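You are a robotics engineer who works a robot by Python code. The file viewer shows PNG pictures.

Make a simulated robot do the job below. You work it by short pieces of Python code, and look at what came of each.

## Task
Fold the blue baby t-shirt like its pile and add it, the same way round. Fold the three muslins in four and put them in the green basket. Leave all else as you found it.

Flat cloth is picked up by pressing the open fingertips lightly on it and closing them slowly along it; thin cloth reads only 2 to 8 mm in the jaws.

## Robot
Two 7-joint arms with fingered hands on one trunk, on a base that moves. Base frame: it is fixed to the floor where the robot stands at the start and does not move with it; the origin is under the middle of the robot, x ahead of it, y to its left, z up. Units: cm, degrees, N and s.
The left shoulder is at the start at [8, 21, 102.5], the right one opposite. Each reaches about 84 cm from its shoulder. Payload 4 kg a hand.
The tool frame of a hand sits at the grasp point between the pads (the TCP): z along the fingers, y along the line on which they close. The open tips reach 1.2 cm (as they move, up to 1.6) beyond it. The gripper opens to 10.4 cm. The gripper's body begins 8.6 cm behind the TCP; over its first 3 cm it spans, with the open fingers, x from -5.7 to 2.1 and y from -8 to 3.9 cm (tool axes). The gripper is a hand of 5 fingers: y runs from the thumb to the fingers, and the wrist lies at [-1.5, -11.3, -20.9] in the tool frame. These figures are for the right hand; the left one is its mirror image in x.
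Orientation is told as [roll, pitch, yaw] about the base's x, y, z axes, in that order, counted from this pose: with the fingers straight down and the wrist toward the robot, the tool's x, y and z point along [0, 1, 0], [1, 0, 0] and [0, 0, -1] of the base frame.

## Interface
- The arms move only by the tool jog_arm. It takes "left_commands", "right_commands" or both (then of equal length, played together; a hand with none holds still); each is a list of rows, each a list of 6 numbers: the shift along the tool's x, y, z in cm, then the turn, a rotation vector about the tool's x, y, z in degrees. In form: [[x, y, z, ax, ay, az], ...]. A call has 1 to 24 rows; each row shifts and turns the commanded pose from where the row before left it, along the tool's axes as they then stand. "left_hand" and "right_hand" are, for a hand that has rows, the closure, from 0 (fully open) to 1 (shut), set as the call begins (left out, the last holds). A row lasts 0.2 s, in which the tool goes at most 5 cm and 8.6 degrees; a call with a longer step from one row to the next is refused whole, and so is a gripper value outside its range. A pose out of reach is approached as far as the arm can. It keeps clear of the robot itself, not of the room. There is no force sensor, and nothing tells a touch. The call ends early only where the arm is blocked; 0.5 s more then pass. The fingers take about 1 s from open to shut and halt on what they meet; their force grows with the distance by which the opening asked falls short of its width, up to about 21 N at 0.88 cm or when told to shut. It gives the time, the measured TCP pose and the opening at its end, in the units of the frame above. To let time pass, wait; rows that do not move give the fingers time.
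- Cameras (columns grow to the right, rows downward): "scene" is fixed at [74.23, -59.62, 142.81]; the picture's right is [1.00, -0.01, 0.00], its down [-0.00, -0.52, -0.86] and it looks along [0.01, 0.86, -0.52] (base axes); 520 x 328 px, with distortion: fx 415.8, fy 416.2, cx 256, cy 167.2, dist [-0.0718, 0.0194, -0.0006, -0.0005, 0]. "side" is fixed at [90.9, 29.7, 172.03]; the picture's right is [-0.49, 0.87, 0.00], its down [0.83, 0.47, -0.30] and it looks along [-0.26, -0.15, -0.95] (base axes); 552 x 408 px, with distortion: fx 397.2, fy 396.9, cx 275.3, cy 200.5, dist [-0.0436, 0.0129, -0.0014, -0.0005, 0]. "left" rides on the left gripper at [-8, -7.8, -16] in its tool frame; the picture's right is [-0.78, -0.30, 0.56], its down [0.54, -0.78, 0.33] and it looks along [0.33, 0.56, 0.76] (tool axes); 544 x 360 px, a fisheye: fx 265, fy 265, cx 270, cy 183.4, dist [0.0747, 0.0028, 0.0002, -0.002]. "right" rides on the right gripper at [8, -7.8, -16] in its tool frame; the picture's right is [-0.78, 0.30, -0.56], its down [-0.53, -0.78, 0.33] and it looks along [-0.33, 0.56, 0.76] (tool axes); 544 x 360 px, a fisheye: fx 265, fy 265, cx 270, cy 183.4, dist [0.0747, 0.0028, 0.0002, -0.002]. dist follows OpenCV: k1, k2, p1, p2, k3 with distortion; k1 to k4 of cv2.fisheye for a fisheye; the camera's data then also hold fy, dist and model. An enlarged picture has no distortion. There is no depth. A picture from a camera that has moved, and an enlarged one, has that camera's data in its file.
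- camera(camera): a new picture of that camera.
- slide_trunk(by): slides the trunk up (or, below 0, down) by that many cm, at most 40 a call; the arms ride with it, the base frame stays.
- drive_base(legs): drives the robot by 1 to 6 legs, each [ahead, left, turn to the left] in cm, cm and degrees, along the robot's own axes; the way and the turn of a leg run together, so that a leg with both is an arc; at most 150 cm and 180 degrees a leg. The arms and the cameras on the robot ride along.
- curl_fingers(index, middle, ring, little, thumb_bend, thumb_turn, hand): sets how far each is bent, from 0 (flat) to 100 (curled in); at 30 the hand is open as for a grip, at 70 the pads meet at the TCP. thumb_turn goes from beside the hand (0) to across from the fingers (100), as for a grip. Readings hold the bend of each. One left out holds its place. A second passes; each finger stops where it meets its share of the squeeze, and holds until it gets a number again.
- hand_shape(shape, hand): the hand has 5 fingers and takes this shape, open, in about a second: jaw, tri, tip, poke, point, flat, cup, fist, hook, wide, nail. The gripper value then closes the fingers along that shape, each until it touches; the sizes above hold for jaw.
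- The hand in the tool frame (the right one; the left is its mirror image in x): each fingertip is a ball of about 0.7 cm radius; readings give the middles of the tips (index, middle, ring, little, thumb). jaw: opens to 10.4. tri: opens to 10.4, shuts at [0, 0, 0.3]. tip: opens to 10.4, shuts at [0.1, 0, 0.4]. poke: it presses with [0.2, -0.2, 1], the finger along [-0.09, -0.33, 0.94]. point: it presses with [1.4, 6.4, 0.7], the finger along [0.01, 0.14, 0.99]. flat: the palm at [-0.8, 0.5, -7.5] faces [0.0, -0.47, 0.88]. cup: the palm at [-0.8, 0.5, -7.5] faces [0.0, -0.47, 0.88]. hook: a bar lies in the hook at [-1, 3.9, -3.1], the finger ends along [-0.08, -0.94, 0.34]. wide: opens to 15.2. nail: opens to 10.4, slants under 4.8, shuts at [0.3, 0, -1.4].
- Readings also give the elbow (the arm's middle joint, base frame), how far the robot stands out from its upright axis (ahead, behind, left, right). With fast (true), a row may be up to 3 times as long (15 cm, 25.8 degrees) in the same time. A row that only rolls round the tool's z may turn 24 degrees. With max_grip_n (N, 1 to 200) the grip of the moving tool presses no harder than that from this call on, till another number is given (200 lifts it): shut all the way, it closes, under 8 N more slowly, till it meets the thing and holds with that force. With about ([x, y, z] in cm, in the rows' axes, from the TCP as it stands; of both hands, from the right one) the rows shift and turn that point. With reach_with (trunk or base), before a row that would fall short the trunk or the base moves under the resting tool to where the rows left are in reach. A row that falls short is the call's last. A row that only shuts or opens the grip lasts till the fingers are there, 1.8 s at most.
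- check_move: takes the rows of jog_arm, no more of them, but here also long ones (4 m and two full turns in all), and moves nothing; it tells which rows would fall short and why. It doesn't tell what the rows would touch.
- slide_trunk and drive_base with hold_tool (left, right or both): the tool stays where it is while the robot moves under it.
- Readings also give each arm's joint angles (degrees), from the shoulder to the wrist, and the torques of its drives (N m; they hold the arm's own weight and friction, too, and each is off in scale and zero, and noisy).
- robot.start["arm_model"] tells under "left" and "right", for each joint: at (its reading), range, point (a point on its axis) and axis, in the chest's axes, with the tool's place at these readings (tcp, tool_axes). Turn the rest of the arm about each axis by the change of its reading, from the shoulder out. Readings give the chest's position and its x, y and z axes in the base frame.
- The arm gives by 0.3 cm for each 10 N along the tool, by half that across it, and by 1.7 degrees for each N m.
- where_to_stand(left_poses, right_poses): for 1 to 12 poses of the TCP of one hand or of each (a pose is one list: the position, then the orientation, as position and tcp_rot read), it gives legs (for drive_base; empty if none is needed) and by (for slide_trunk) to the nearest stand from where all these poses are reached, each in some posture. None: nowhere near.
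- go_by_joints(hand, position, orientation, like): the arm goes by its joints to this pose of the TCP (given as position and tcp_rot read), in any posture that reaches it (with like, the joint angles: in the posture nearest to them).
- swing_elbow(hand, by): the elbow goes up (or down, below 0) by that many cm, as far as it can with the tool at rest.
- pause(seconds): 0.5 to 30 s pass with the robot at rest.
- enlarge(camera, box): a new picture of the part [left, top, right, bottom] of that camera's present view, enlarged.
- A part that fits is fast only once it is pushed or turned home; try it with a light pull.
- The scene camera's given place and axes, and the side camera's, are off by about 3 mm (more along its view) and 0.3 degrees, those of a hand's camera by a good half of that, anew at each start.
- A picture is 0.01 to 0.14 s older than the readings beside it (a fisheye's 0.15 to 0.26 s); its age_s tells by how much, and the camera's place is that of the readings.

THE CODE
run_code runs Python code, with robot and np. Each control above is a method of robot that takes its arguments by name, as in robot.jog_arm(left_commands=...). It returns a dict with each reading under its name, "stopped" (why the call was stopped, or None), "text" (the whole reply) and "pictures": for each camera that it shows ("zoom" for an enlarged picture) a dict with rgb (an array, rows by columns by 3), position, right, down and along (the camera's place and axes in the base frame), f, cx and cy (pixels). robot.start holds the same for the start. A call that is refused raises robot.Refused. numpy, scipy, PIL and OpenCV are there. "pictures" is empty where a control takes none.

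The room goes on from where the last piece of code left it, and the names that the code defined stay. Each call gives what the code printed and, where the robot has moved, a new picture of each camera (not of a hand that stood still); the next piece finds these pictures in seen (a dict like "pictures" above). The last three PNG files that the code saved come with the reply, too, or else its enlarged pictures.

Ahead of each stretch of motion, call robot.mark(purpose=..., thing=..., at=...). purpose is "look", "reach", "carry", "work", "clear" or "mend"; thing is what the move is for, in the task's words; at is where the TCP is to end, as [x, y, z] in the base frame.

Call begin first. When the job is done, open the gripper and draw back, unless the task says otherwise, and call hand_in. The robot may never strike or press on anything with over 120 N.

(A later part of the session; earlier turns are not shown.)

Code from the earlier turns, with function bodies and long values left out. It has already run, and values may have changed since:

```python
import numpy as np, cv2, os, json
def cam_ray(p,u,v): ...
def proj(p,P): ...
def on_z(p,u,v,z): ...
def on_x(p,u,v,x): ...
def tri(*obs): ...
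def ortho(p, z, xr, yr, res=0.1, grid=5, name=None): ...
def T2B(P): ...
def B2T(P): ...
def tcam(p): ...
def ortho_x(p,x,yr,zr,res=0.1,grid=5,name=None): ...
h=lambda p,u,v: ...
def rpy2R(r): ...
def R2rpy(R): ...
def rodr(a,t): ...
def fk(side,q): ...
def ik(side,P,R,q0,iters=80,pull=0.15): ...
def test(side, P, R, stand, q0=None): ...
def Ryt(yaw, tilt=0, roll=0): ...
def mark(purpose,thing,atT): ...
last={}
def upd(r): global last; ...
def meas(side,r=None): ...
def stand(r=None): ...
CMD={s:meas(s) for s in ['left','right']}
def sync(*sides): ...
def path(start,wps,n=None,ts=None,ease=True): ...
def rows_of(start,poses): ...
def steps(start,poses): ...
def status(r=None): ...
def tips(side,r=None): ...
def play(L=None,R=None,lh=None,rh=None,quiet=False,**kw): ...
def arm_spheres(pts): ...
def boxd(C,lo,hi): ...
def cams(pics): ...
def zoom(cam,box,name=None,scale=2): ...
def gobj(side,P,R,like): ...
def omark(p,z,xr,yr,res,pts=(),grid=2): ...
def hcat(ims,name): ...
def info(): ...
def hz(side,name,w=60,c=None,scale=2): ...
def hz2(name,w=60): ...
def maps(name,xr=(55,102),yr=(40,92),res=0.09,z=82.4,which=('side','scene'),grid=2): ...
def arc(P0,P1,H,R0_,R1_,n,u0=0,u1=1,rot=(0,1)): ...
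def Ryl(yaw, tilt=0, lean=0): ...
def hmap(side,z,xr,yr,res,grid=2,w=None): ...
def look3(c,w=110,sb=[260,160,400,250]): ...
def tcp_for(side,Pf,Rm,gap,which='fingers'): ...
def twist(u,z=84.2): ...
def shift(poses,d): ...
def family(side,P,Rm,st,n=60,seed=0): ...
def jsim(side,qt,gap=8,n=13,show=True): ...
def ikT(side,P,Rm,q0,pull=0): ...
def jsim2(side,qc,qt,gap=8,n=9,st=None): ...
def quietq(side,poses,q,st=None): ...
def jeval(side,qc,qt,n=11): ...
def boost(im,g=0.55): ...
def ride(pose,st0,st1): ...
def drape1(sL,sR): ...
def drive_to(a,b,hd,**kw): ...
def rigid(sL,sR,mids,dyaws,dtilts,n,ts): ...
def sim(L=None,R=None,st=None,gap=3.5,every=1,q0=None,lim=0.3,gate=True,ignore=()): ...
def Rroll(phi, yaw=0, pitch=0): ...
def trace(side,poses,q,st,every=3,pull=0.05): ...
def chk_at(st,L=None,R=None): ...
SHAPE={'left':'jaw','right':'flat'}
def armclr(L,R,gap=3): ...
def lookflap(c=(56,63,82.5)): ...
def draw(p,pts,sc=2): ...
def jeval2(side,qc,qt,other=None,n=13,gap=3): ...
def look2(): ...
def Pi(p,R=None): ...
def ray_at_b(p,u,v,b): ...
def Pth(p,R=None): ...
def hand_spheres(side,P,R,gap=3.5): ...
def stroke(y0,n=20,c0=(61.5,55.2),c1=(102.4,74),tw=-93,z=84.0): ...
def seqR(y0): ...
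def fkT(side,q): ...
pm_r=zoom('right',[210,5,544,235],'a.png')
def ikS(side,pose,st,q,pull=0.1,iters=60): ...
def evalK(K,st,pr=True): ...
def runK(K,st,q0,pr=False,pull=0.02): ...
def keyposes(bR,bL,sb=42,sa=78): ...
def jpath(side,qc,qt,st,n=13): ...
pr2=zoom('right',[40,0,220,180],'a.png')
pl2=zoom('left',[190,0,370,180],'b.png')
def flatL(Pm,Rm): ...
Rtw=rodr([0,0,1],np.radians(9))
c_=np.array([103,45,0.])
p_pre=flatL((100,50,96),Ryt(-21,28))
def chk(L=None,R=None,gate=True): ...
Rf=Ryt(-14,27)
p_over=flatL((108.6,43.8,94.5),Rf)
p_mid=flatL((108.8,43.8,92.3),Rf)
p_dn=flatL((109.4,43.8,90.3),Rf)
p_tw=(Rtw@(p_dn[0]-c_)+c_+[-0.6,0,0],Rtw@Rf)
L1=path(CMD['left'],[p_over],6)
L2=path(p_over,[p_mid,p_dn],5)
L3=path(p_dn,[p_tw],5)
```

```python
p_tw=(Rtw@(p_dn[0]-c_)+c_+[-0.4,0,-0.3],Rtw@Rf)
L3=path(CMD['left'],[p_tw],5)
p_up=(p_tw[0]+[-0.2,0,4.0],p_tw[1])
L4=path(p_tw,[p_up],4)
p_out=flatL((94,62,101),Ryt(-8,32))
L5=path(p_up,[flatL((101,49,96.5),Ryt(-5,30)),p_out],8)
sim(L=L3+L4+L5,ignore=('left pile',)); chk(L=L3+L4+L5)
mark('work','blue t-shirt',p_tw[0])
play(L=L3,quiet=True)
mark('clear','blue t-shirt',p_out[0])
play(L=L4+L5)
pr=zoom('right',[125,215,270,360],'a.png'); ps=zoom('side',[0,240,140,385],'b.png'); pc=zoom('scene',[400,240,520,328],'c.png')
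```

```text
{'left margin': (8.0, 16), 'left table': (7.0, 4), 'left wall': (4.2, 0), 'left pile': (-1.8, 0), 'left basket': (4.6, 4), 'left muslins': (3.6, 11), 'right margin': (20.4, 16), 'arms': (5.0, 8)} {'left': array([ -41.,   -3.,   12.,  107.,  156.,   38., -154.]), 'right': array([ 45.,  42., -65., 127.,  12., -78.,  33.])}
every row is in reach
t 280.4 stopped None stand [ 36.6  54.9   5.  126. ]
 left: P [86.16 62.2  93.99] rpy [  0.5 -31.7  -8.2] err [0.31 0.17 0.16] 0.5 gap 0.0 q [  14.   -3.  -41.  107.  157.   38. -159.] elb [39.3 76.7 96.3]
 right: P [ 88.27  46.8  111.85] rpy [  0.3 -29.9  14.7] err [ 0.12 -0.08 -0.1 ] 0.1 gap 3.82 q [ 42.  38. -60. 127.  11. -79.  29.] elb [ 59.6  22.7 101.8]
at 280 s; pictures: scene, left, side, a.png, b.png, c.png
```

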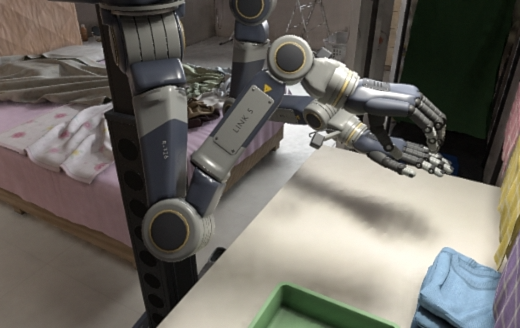

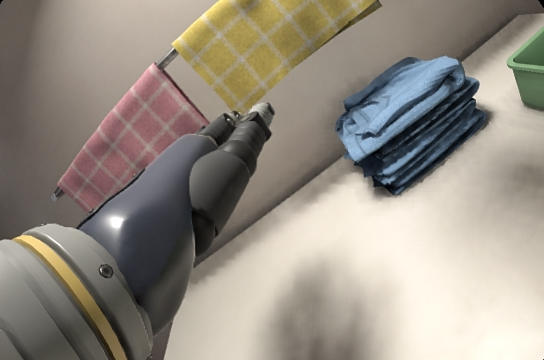

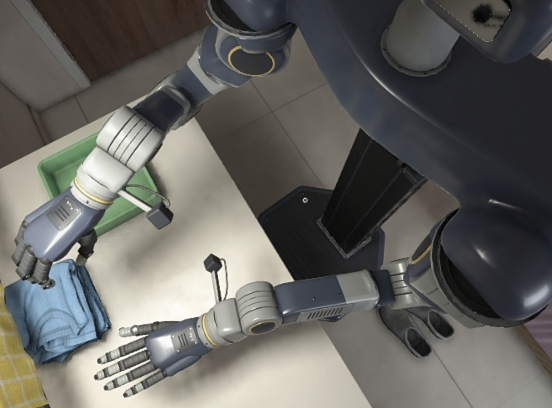

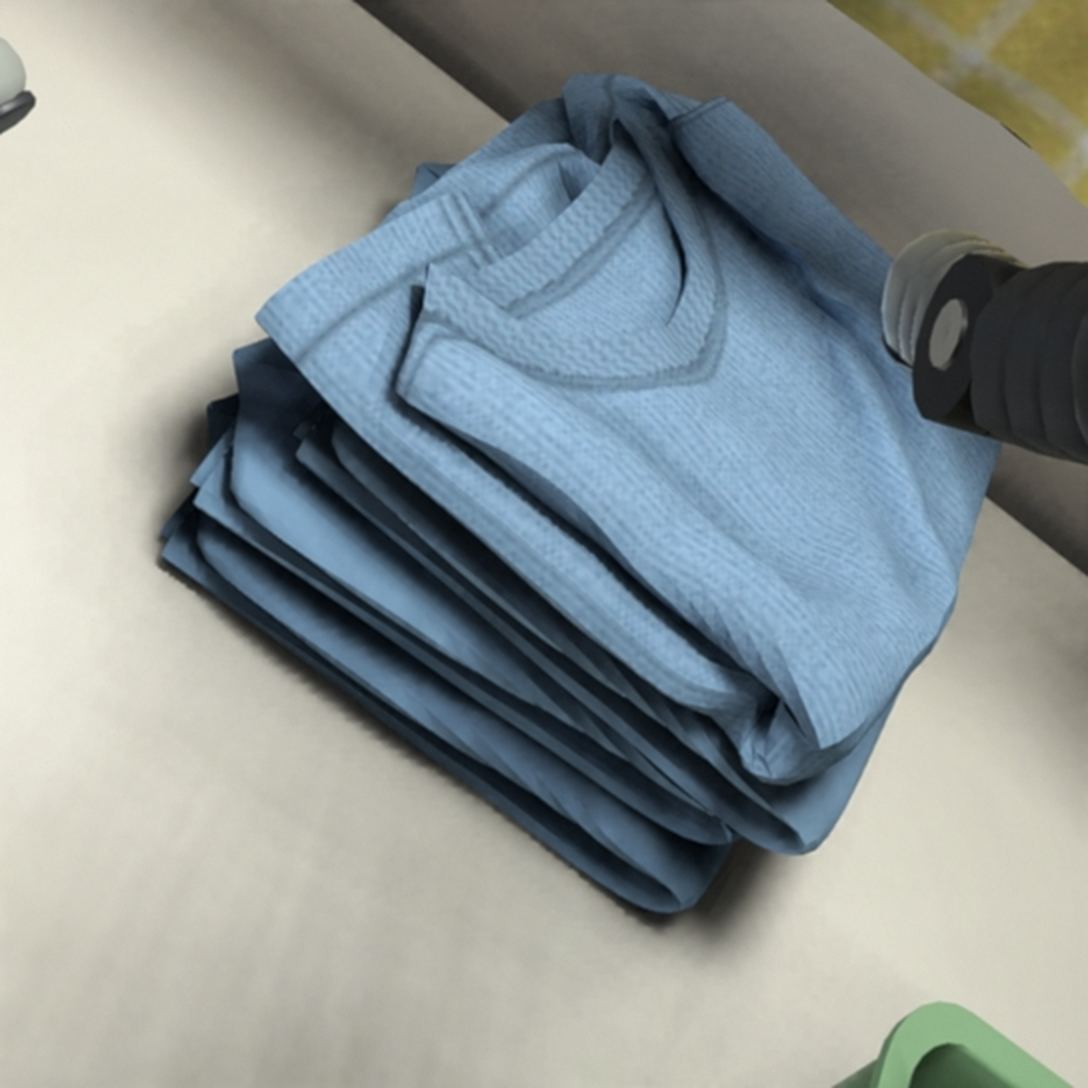

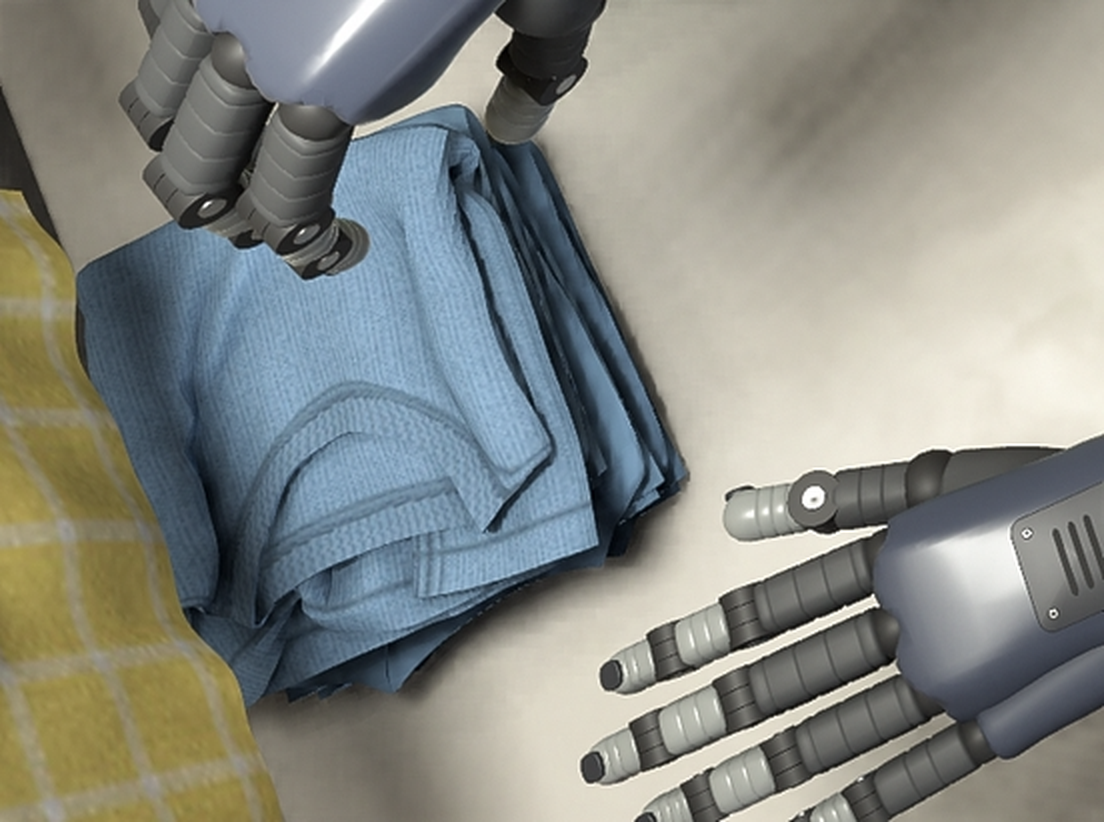

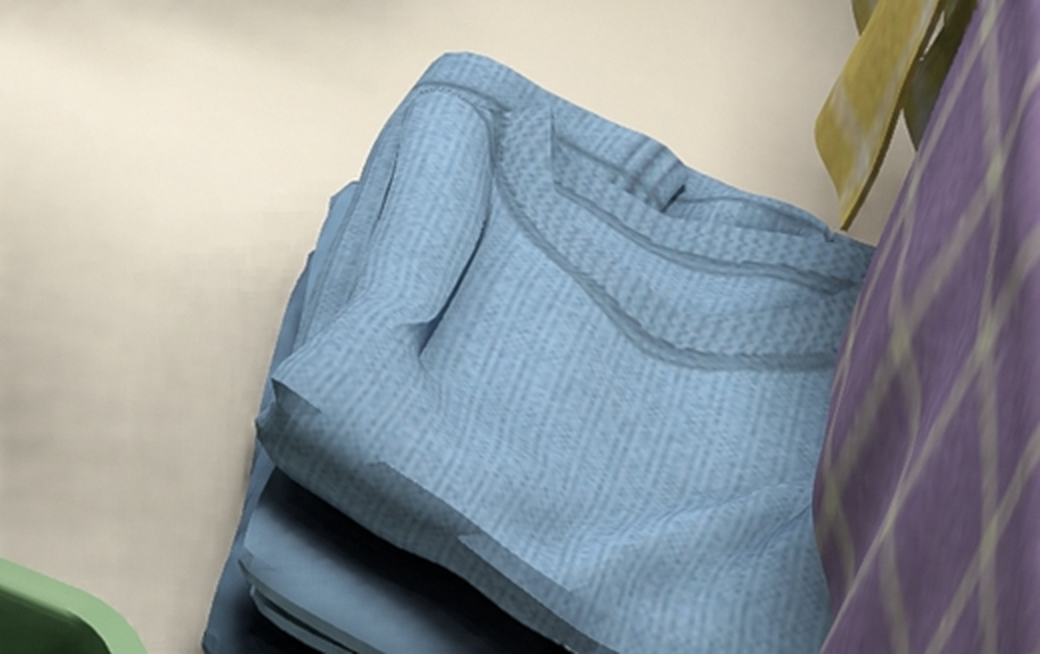

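```python
pl=zoom('left',[330,45,490,205],'a.png')
for nm,a_,b_ in [('far shoulder',None,(728,98)),('near shoulder',(552,447),(400,392)),('collar near',(488,530),(428,266)),('collar far',(256,626),(617,118)),('hem near',(597,545),(256,318)),('fold near',(448,135),(818,746))]:
    if a_: print(nm,tri(h(ps,*a_),h(pr,*b_)))
SHAPE['left']='jaw'; st=stand()
Rz_=rodr([0,0,1],np.radians(st[2])); o_=np.array([st[0],st[1],st[3]])
qc=np.array(last['left_joint angles']); res=[]
for P in [(90,88,118),(92,88,117),(88,90,112),(85,88,108),(94,88,119),(90,85,110),(96,87.5,118)]:
  for yaw,tilt in [(-12,25),(-12,35),(0,30)]:
    for q0_ in ([10,42,0,80,18,-62,-15],[28,46,-30,80,26,-58,-3],[40,54,-52,80,33,-52,10]):
        q,e,mg,pts=ikS('left',(np.array(P,float),Ryt(yaw,tilt)),st,np.array(q0_,float),pull=0)
        if e<0.1: res.append((jeval2('left',qc,q).tolist(),P,yaw,tilt,q.round(0),pts[3].round(0)))
res.sort(key=lambda t:t[0][0])
for r_ in res[:30]: print(r_)
```

```text
near shoulder (array([96.3, 50.2, 90.5]), [0.05, 0.05])
collar near (array([99.3, 51.6, 90.7]), [0.08, 0.08])
collar far (array([107.5,  50.4,  90.6]), [0.06, 0.06])
hem near (array([96.8, 53.8, 88.9]), [0.04, 0.04])
fold near (array([94.8, 38.2, 91.5]), [0.07, 0.07])
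([15.3, 9.6, 12.9, 11.6, 0.0], (96, 87.5, 118), -12, 35, array([ 19.,  46.,   4.,  96.,  36., -79., -25.]), array([ 61.,  85., 104.]))
([15.8, 9.6, 12.9, 10.9, 0.0], (96, 87.5, 118), -12, 35, array([ 40.,  49., -24.,  96.,  47., -69., -13.]), array([ 57.,  92., 105.]))
([16.0, 9.6, 12.9, 11.3, 0.0], (94, 88, 119), -12, 35, array([ 21.,  46.,   5.,  99.,  37., -83., -24.]), array([ 61.,  85., 104.]))
([16.3, 9.6, 12.9, 10.7, 0.0], (94, 88, 119), -12, 35, array([ 42.,  48., -23.,  99.,  48., -72., -13.]), array([ 57.,  92., 105.]))
([16.7, 9.6, 12.9, 11.3, 0.0], (92, 88, 117), -12, 35, array([ 22.,  41.,   6., 104.,  39., -83., -26.]), array([ 59.,  84., 102.]))
([16.8, 9.6, 12.9, 10.7, 0.0], (92, 88, 117), -12, 35, array([ 44.,  43., -23., 104.,  49., -73., -15.]), array([ 54.,  92., 103.]))
([16.8, 9.6, 12.9, 11.3, 0.0], (90, 85, 110), -12, 35, array([ 20.,  25.,   4., 110.,  39., -74., -30.]), array([52., 81., 98.]))
([16.9, 9.6, 12.9, 10.0, 0.0], (96, 87.5, 118), -12, 35, array([ 55.,  57., -46.,  96.,  56., -58.,  -3.]), array([ 54.,  98., 109.]))
([17.1, 9.6, 12.9, 11.5, 0.0], (96, 87.5, 118), -12, 25, array([ 19.,  53.,   2.,  91.,  31., -89., -22.]), array([ 64.,  85., 107.]))
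([17.2, 9.6, 12.9, 10.0, 0.0], (94, 88, 119), -12, 35, array([ 57.,  57., -45.,  99.,  57., -60.,  -3.]), array([ 53.,  99., 109.]))
([17.2, 9.6, 12.9, 10.7, 0.0], (90, 85, 110), -12, 35, array([ 46.,  27., -28., 110.,  44., -66., -20.]), array([49., 87., 99.]))
([17.3, 9.6, 12.9, 11.0, 0.0], (90, 88, 118), -12, 35, array([ 23.,  41.,   6., 108.,  40., -87., -24.]), array([ 59.,  85., 102.]))
([17.3, 9.6, 12.9, 10.5, 0.0], (90, 88, 118), -12, 35, array([ 46.,  43., -22., 108.,  50., -76., -13.]), array([ 54.,  92., 103.]))
([17.7, 9.6, 12.9, 10.5, 0.0], (96, 87.5, 118), -12, 25, array([ 37.,  56., -24.,  91.,  45., -79.,  -9.]), array([ 60.,  93., 108.]))
([17.8, 9.6, 12.9, 11.8, 0.0], (88, 90, 112), -12, 35, array([ 27.,  30.,   8., 108.,  46., -82., -33.]), array([54., 83., 99.]))
([17.8, 9.6, 12.9, 11.3, 0.0], (88, 90, 112), -12, 35, array([ 53.,  32., -25., 108.,  54., -72., -25.]), array([ 49.,  89., 100.]))
([17.8, 9.6, 12.9, 11.2, 0.0], (94, 88, 119), -12, 25, array([ 20.,  54.,   3.,  94.,  32., -93., -21.]), array([ 63.,  86., 107.]))
([17.9, 9.6, 12.9, 10.0, 0.0], (92, 88, 117), -12, 35, array([ 61.,  52., -47., 104.,  57., -60.,  -4.]), array([ 50.,  98., 107.]))
([17.9, 9.6, 12.9, 10.5, 0.0], (96, 87.5, 118), 0, 30, array([ 14.,  47.,   2.,  99.,  19., -82., -12.]), array([ 62.,  83., 104.]))
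([18.1, 9.6, 12.9, 9.9, 0.0], (90, 88, 118), -12, 35, array([ 64.,  52., -46., 108.,  58., -63.,  -3.]), array([ 50.,  98., 107.]))
([18.1, 9.6, 12.9, 11.9, 0.0], (85, 88, 108), -12, 35, array([ 27.,  18.,   8., 115.,  48., -78., -37.]), array([49., 80., 97.]))
([18.2, 9.6, 12.9, 11.5, 0.0], (85, 88, 108), -12, 35, array([ 56.,  20., -26., 115.,  52., -71., -31.]), array([46., 84., 97.]))
([18.2, 9.6, 12.9, 10.4, 0.0], (94, 88, 119), -12, 25, array([ 39.,  56., -23.,  94.,  47., -83.,  -9.]), array([ 59.,  94., 108.]))
([18.6, 9.6, 12.9, 10.2, 0.0], (94, 88, 119), 0, 30, array([ 16.,  48.,   2., 103.,  20., -86., -12.]), array([ 62.,  84., 104.]))
([18.7, 9.6, 12.9, 11.0, 0.0], (92, 88, 117), -12, 25, array([ 21.,  49.,   4.,  99.,  33., -94., -22.]), array([ 62.,  86., 105.]))
([18.7, 9.6, 12.9, 9.8, 0.0], (90, 85, 110), -12, 35, array([ 67.,  38., -56., 110.,  49., -55.,  -9.]), array([ 46.,  94., 102.]))
([18.7, 9.6, 12.9, 9.6, 0.0], (96, 87.5, 118), 0, 30, array([ 35.,  50., -25.,  99.,  29., -76.,   2.]), array([ 59.,  91., 106.]))
([18.8, 9.6, 12.9, 9.7, 0.0], (96, 87.5, 118), -12, 25, array([ 51.,  65., -45.,  91.,  57., -68.,  -0.]), array([ 56.,  99., 112.]))
([18.9, 9.6, 12.9, 10.6, 0.0], (88, 90, 112), -12, 35, array([ 73.,  42., -52., 108.,  61., -59., -15.]), array([ 45.,  95., 103.]))
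([19.0, 9.6, 12.9, 10.3, 0.0], (92, 88, 117), -12, 25, array([ 41.,  51., -23.,  99.,  47., -83., -10.]), array([ 57.,  93., 106.]))
at 280 s; pictures: a.png
```

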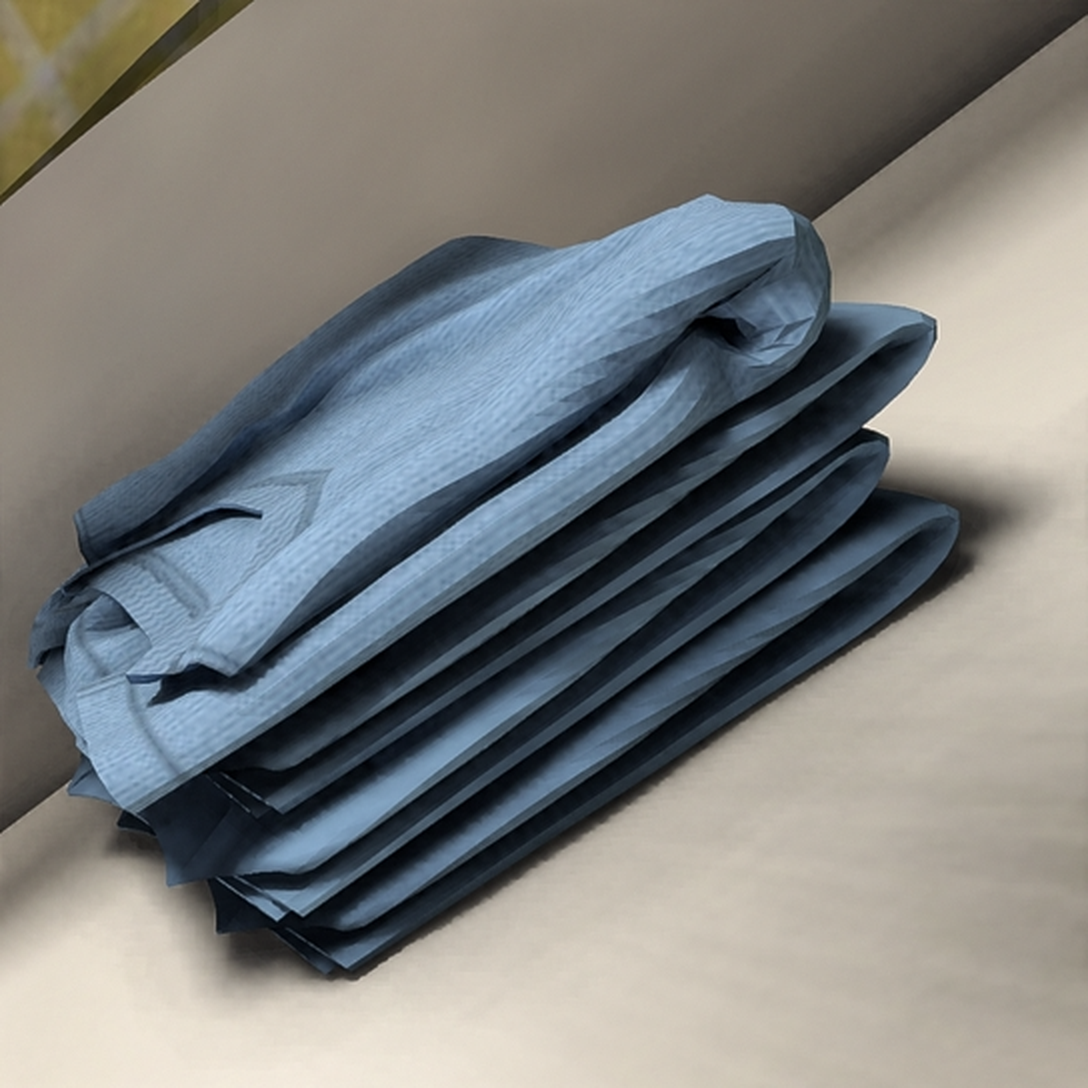

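```python
for P,q0_ in [((92,88,117),[44,43,-23,104,49,-73,-15]),((88,90,112),[53,32,-25,108,54,-72,-25])]:
    q,e,mg,pts=ikS('left',(np.array(P,float),Ryt(-12,35)),st,np.array(q0_,float),pull=0); print(q.round(0)); jpath('left',qc,q,st,11)
for nm,a_,b_ in [('front bottom right',(764,887),(950,381)),('back bottom right',(786,875),(940,398)),('grid r1',(863,663),(749,117)),('grid r3',(763,853),(905,362)),('grid l1',(243,160),(226,660)),('top left',(243,5),(139,592)),('rail at right edge',(932,620),(730,20))]:
    print(nm,tri(h(pr2,*a_),h(pl2,*b_)))
print('front bottom left',on_x(*h(pr2,169,418),104.2).round(1),'top right',on_x(*h(pr2,947,597),105.2).round(1),on_x(*h(pl2,712,0),104.4).round(1))
```

```text
[ 44.  43. -23. 104.  49. -73. -15.]
   [86. 62. 94.] elb [39. 77. 96.] wr [ 66.  66. 106.] {'table': 10, 'muslins': 15, 'wall': 25}
   [ 91.  66. 102.] elb [41. 77. 96.] wr [ 68.  69. 107.] {'table': 17, 'muslins': 10, 'wall': 21}
   [ 94.  69. 110.] elb [43. 78. 96.] wr [ 70.  72. 109.] {'table': 22, 'muslins': 7, 'wall': 18}
   [ 94.  71. 117.] elb [45. 79. 96.] wr [ 71.  74. 111.] {'table': 24, 'muslins': 8, 'wall': 18}
   [ 94.  71. 121.] elb [47. 81. 97.] wr [ 73.  77. 113.] {'table': 26, 'muslins': 10, 'wall': 18}
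   [ 93.  71. 124.] elb [49. 82. 97.] wr [ 73.  80. 115.] {'table': 28, 'muslins': 12, 'wall': 19}
   [ 93.  71. 124.] elb [51. 84. 98.] wr [ 74.  83. 117.] {'table': 30, 'muslins': 12, 'wall': 19}
   [ 93.  73. 123.] elb [52. 86. 99.] wr [ 74.  86. 120.] {'table': 33, 'muslins': 11, 'wall': 18}
   [ 93.  76. 120.] elb [ 53.  87. 100.] wr [ 73.  89. 122.] {'table': 35, 'muslins': 11, 'wall': 18}
   [ 93.  81. 118.] elb [ 54.  89. 101.] wr [ 73.  92. 125.] {'table': 34, 'muslins': 9, 'wall': 18}
   [ 92.  88. 117.] elb [ 55.  91. 103.] wr [ 71.  94. 128.] {'table': 32, 'muslins': 9, 'wall': 19}
[ 53.  32. -25. 108.  54. -72. -25.]
   [86. 62. 94.] elb [39. 77. 96.] wr [ 66.  66. 106.] {'table': 10, 'muslins': 15, 'wall': 25}
   [ 91.  67. 101.] elb [41. 77. 96.] wr [ 68.  69. 107.] {'table': 17, 'muslins': 10, 'wall': 21}
   [ 93.  70. 109.] elb [42. 78. 96.] wr [ 69.  72. 108.] {'table': 22, 'muslins': 8, 'wall': 19}
   [ 93.  72. 115.] elb [44. 79. 96.] wr [ 70.  75. 110.] {'table': 23, 'muslins': 8, 'wall': 19}
   [ 93.  73. 120.] elb [45. 80. 96.] wr [ 71.  78. 111.] {'table': 25, 'muslins': 10, 'wall': 19}
   [ 92.  74. 122.] elb [46. 81. 97.] wr [ 71.  81. 113.] {'table': 26, 'muslins': 11, 'wall': 20}
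   [ 92.  74. 122.] elb [47. 82. 97.] wr [ 71.  85. 115.] {'table': 28, 'muslins': 12, 'wall': 20}
   [ 91.  76. 120.] elb [48. 84. 97.] wr [ 71.  88. 117.] {'table': 30, 'muslins': 12, 'wall': 20}
   [ 91.  79. 118.] elb [49. 85. 98.] wr [ 70.  91. 119.] {'table': 32, 'muslins': 11, 'wall': 20}
   [ 90.  84. 115.] elb [49. 87. 99.] wr [ 69.  93. 121.] {'table': 30, 'muslins': 10, 'wall': 21}
   [ 88.  90. 112.] elb [ 49.  89. 100.] wr [ 67.  96. 123.] {'table': 27, 'muslins': 12, 'wall': 23}
front bottom right (array([103.5,  65.1, 100.8]), [0.04, 0.04])
back bottom right (array([105.6,  65.5, 100.4]), [0.06, 0.06])
grid r1 (array([103.7,  66. , 109.8]), [0.11, 0.11])
grid r3 (array([103.5,  65.8, 101.9]), [0.03, 0.03])
grid l1 (array([103.5,  89. , 109.1]), [0.23, 0.23])
top left (array([103.5,  90. , 112.8]), [0.22, 0.22])
rail at right edge (array([104.7,  65.2, 112.1]), [0.16, 0.16])
front bottom left [104.2  90.7  99.8] top right [105.2  65.5 113. ] [104.4  65.2 112.6]
at 280 s; pictures: none, as the robot has not moved
```

```python
mark('reach','pink muslin',(92,88,117))
upd(robot.hand_shape(shape='jaw',hand='left'))
gobj('left',(92,88,117),Ryt(-12,35),[44,43,-23,104,49,-73,-15])
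```

```text
t 285.9 stopped None stand [ 36.8  55.    5.  126.1]
 left: P [ 91.91  87.91 116.95] rpy [ -0.4 -35.1 -12. ] err [-0.09 -0.09 -0.05] 0.4 gap 10.11 q [ 72.  65. -65. 105.  63. -46.   6.] elb [ 47.2 103.5 112.8]
 right: P [ 88.19  46.88 111.9 ] rpy [  0.2 -29.9  14.8] err [ 0.04 -0.   -0.05] 0.1 gap 3.82 q [ 43.  38. -60. 127.  11. -79.  29.] elb [ 59.7  22.4 101.9]
at 286 s; pictures: scene, left, side
```

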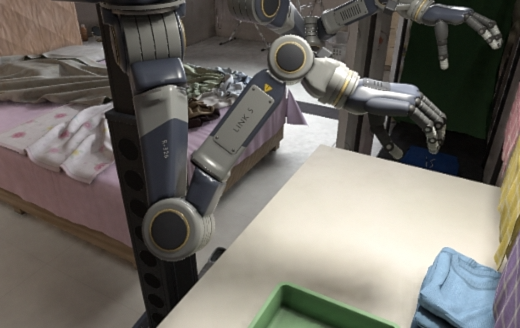

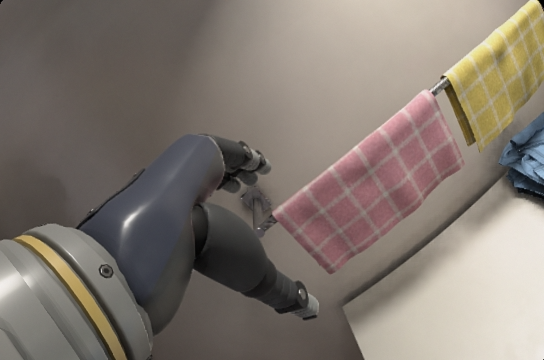

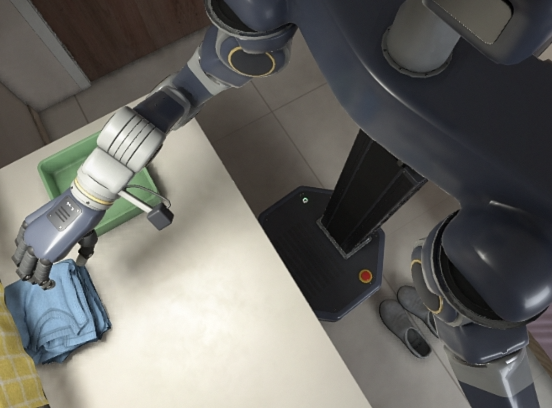

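```python
pl3=zoom('left',[235,165,335,265],'a.png'); pl4=zoom('left',[405,55,505,155],'b.png'); pr3=zoom('right',[160,45,230,115],'c.png')
```

```text
at 286 s; pictures: a.png, b.png, c.png
```

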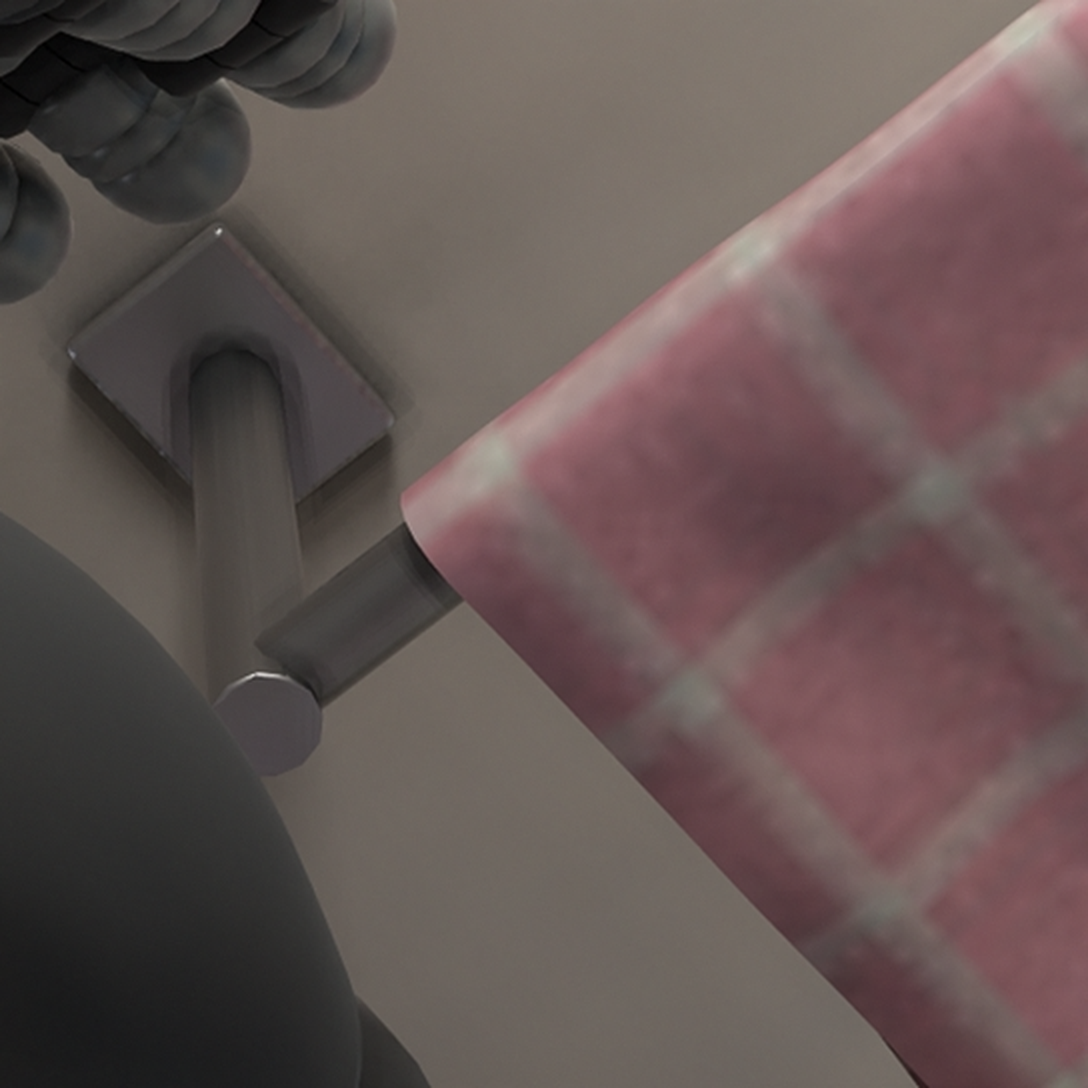

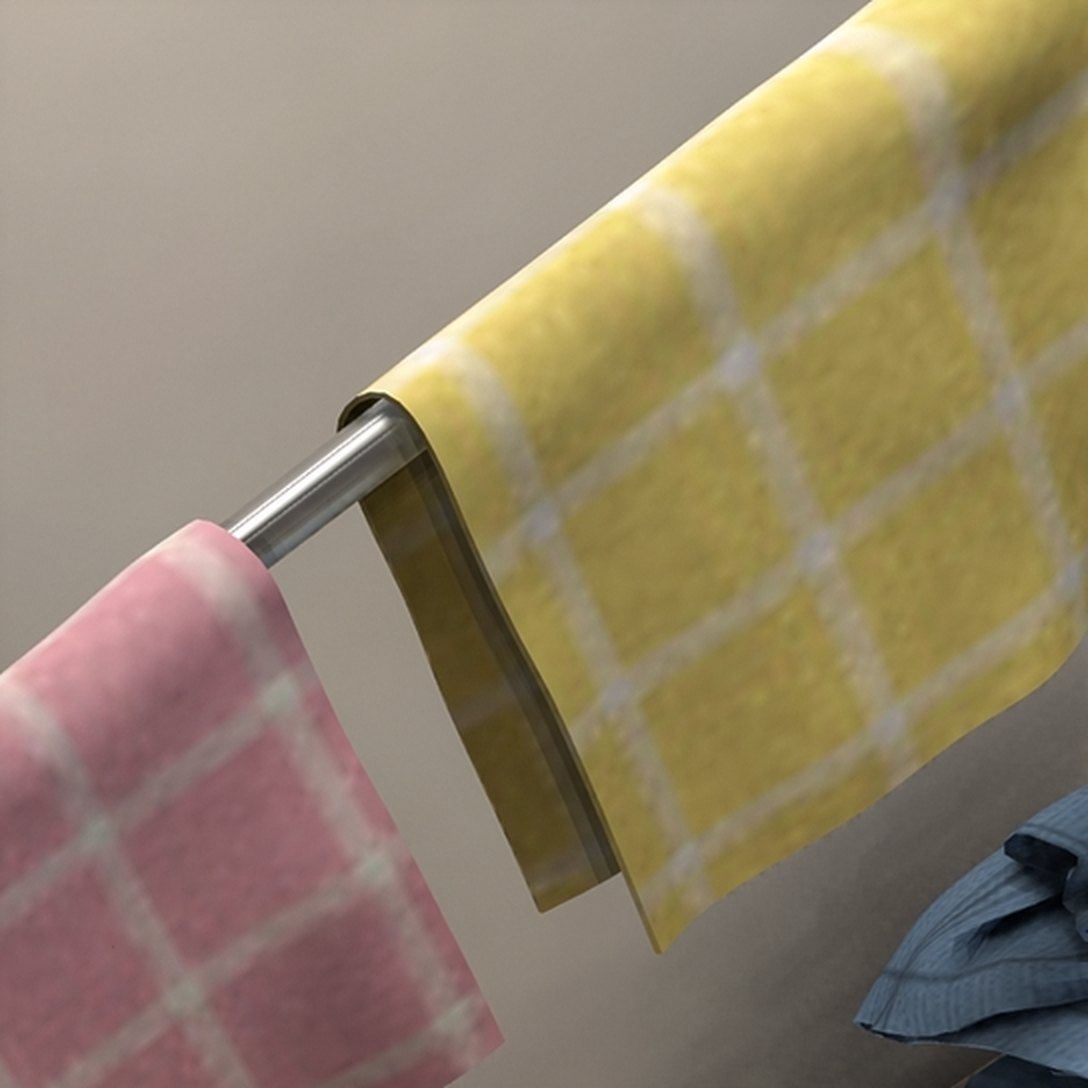

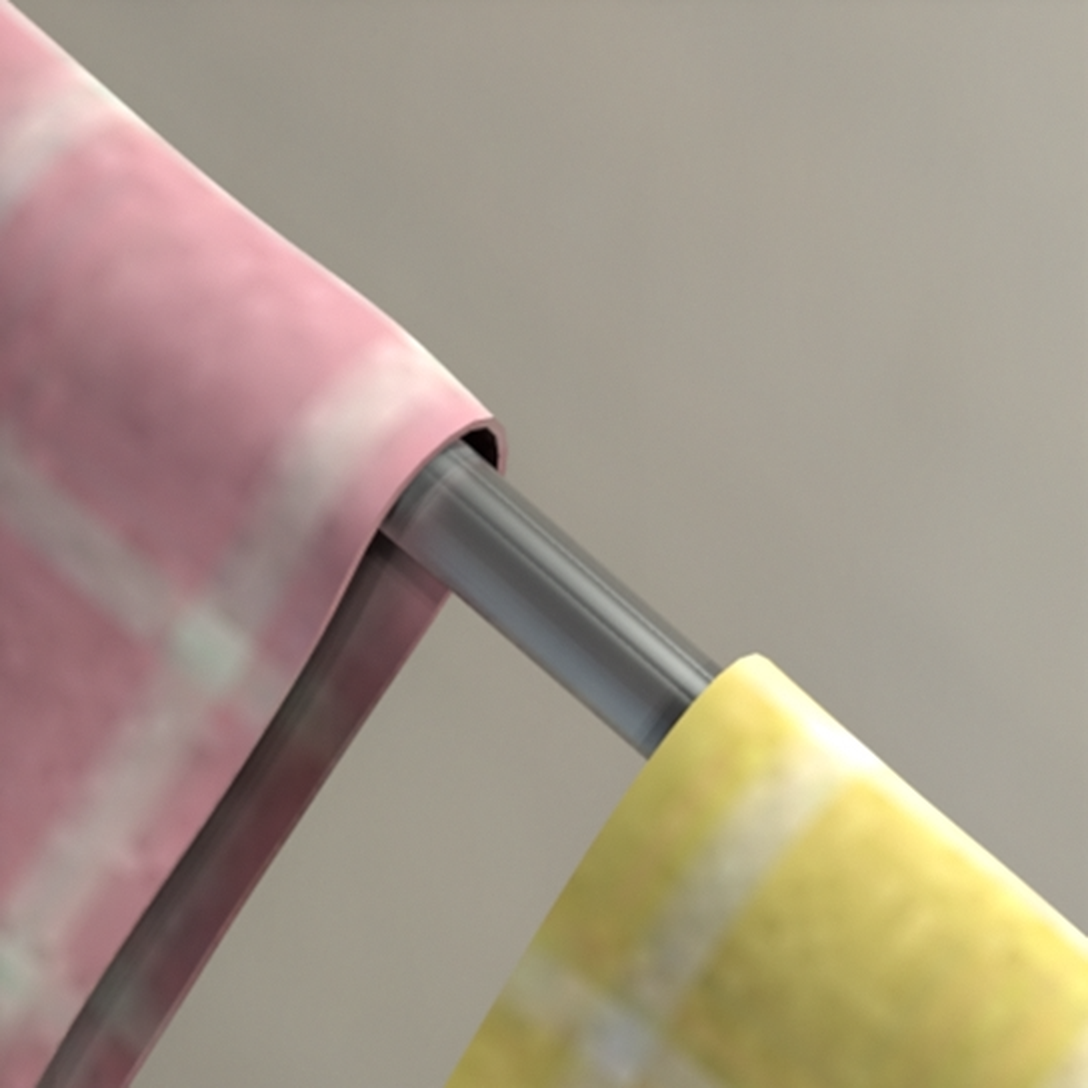

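```python
from scipy.optimize import least_squares
obs=[(pl3,(330,581),1),(pl3,(390,656),-1),(pl4,(300,462),1),(pl4,(315,534),-1),(pr3,(590,549),1),(pr3,(515,642),-1),(pl2,(120,625),1),(pl2,(143,644),-1),(pm_r,(520,714),1),(pm_r,(515,745),-1)]
def f(x):
    out=[]
    for p,(u,v),s in obs:
        o,r=cam_ray(*h(p,u,v)); d=np.array([r[0],r[2]]); d/=np.linalg.norm(d); n=np.array([-d[1],d[0]])
        out.append(n@(np.array([o[0],o[2]])-x[:2])-s*x[2])
    return out
s_=least_squares(f,[104.8,112.4,0.6]); print(s_.x.round(2),np.round(s_.fun,2))
print('bracket end',on_x(*h(pl3,268,722),s_.x[0]-0.8).round(1),'cloth left edge',on_x(*h(pl3,425,550),s_.x[0]-0.7).round(1),'cloth right edge',on_x(*h(pl4,262,562),s_.x[0]-0.7).round(1),on_x(*h(pr3,410,482),s_.x[0]-0.7).round(1))
print('yellow left edge',on_x(*h(pl4,420,432),s_.x[0]-0.7).round(1),on_x(*h(pr3,695,700),s_.x[0]-0.7).round(1))
print('pink top',on_x(*h(pr3,490,418),s_.x[0]).round(2),on_x(*h(pl3,600,343),s_.x[0]+0.2).round(2))
```

```text
[104.7 112.2   0.6] [ 0.1  0.   0.1  0.1 -0.  -0.1 -0.2 -0.1  0.1  0.1]
bracket end [103.9  92.7 112.3] cloth left edge [104.   89.9 112.7] cloth right edge [104.   64.9 112.2] [104.   65.1 112.3]
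yellow left edge [104.   61.7 112.3] [104.   61.8 112.5]
pink top [104.7  65.1 113.1] [104.9  86.9 113.1]
at 286 s; pictures: none, as the robot has not moved
```

```python
RAIL=np.array([104.7,0,112.25])
def rail_poses(bR,bL,inset=2.6,tilt=22,yaw=12):
    out={}
    for s,b,y in (('left',bL-inset,-yaw),('right',bR+inset,yaw)):
        Rm=Ryt(y,tilt); out[s]=(RAIL+[0,b,0]-0.45*Rm[:,2],Rm)
    return out
def back(p,d): return (p[0]-d*p[1][:,2],p[1])
G=rail_poses(65.0,89.9)
La=path(CMD['left'],[back(G['left'],5.5),G['left']],16,ts=[0.72,1])
Ra=path(CMD['right'],[((95,60,118),Ryt(13,26)),back(G['right'],5.5),G['right']],16,ts=[0.42,0.72,1])
print(steps(CMD['left'],La),steps(CMD['right'],Ra))
sim(La[:12],Ra[:12],gap=3.9,gate=False); q=sim(La,Ra,gap=3.9,gate=False); chk(La,Ra,gate=False)
for s,P in (('left',La),('right',Ra)): trace(s,P,np.array(last[s+'_joint angles']),stand(),5,pull=0.01)
```

```text
(np.float64(1.33), np.float64(1.44)) (np.float64(3.37), np.float64(1.1))
{'left wall': (7.1, 11), 'left rail': (2.9, 11), 'left muslins': (2.3, 11), 'right margin': (21.8, 0), 'right wall': (7.0, 11), 'right rail': (2.8, 11), 'right muslins': (2.1, 11), 'arms': (4.3, 11)} {'left': array([ 46.,  78., -59.,  72.,  68., -55.,   0.]), 'right': array([ -3.,  78., -56.,  65.,  18., -74.,  48.])}
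{'left wall': (5.8, 15), 'left rail': (0.6, 14), 'left muslins': (0.0, 14), 'right margin': (21.8, 0), 'right wall': (5.8, 15), 'right rail': (0.6, 15), 'right muslins': (0.0, 15), 'arms': (3.8, 15)} {'left': array([ 45.,  74., -61.,  69.,  65., -51.,  -2.]), 'right': array([ -3.,  74., -58.,  63.,  16., -69.,  50.])}
every row is in reach
   l 0 [ 92.7  88.  117.1] q [ 70.  66. -65. 103.  64. -47.   6.] mg 37 err 0.0 elb [ 48. 103. 113.] wr [ 72.  94. 128.]
   l 5 [ 98.   87.9 117.7] q [ 59.  74. -64.  89.  66. -50.   6.] mg 48 err 0.0 elb [ 53. 103. 117.] wr [ 79.  94. 131.]
   l 10 [102.6  87.8 117.7] q [ 49.  81. -63.  73.  71. -54.   2.] mg 43 err 0.0 elb [ 59. 101. 121.] wr [ 85.  93. 133.]
   l 15 [104.5  87.3 112.7] q [ 46.  76. -66.  69.  68. -48.  -0.] mg 48 err 0.0 elb [ 59. 100. 118.] wr [ 87.  93. 128.]
   r 0 [ 88.6  48.2 112.8] q [ 38.  42. -58. 125.  11. -82.  32.] mg 22 err 0.0 elb [ 62.  23. 103.] wr [ 69.  42. 125.]
   r 5 [ 93.5  57.8 117.7] q [ 12.  62. -51. 104.  12. -90.  43.] mg 25 err 0.0 elb [ 72.  30. 111.] wr [ 75.  52. 131.]
   r 10 [102.7  67.2 117.7] q [ -5.  75. -49.  67.  14. -77.  44.] mg 38 err 0.0 elb [ 75.  38. 117.] wr [ 85.  62. 133.]
   r 15 [104.5  67.6 112.7] q [ -5.  71. -51.  63.  11. -70.  46.] mg 45 err 0.0 elb [ 74.  38. 115.] wr [ 87.  62. 128.]
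at 286 s; pictures: scene, side
```

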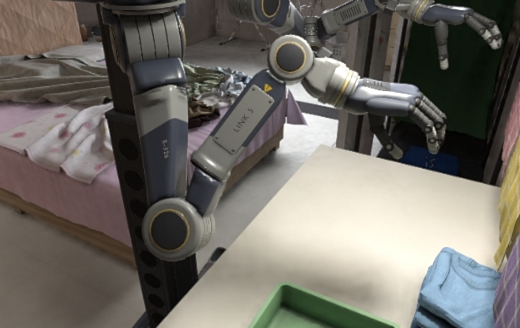

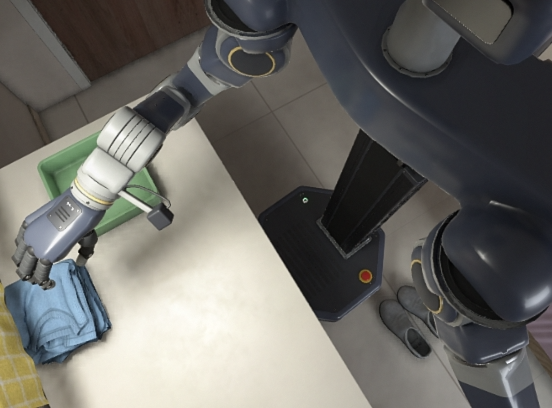

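```python
mark('reach','pink muslin',G['right'][0])
play(La,Ra,lh=0.62,rh=0.62)
hz('left','a.png',55); hz('right','b.png',55); info()
```

```text
t 290.2 stopped None stand [ 36.9  55.1   5.  126.1]
 left: P [104.49  87.42 112.65] rpy [ -0.1 -22.  -11.9] err [-0.05  0.09 -0.02] 0.1 gap 3.97 q [ 47.  77. -66.  70.  68. -48.   1.] elb [ 59.1 100.4 118.6]
 right: P [104.59  67.42 112.58] rpy [  0.  -22.   12.2] err [ 0.05 -0.14 -0.09] 0.2 gap 3.82 q [ -5.  70. -50.  65.  10. -71.  45.] elb [ 73.7  38.  114.6]
left tips [[106.82  86.33 113.32] [107.33  88.02 113.29] [107.55  89.53 113.71] [102.04  87.89 111.35]] bend [55.0, 55.0, 55.0, 55.0, 55.0, 100.0] tq [0.59, 14.76, 6.05, 2.62, -0.17, 1.4, 0.03]
right tips [[107.07  68.59 113.24] [107.48  66.97 113.22] [107.61  65.16 113.7 ] [102.14  66.92 111.31]] bend [55.0, 55.0, 55.0, 55.0, 55.0, 100.0] tq [-0.41, 14.21, 3.07, 3.37, -0.62, 0.97, 0.02]
at 290 s; pictures: scene, right, left, side, a.png, b.png
```

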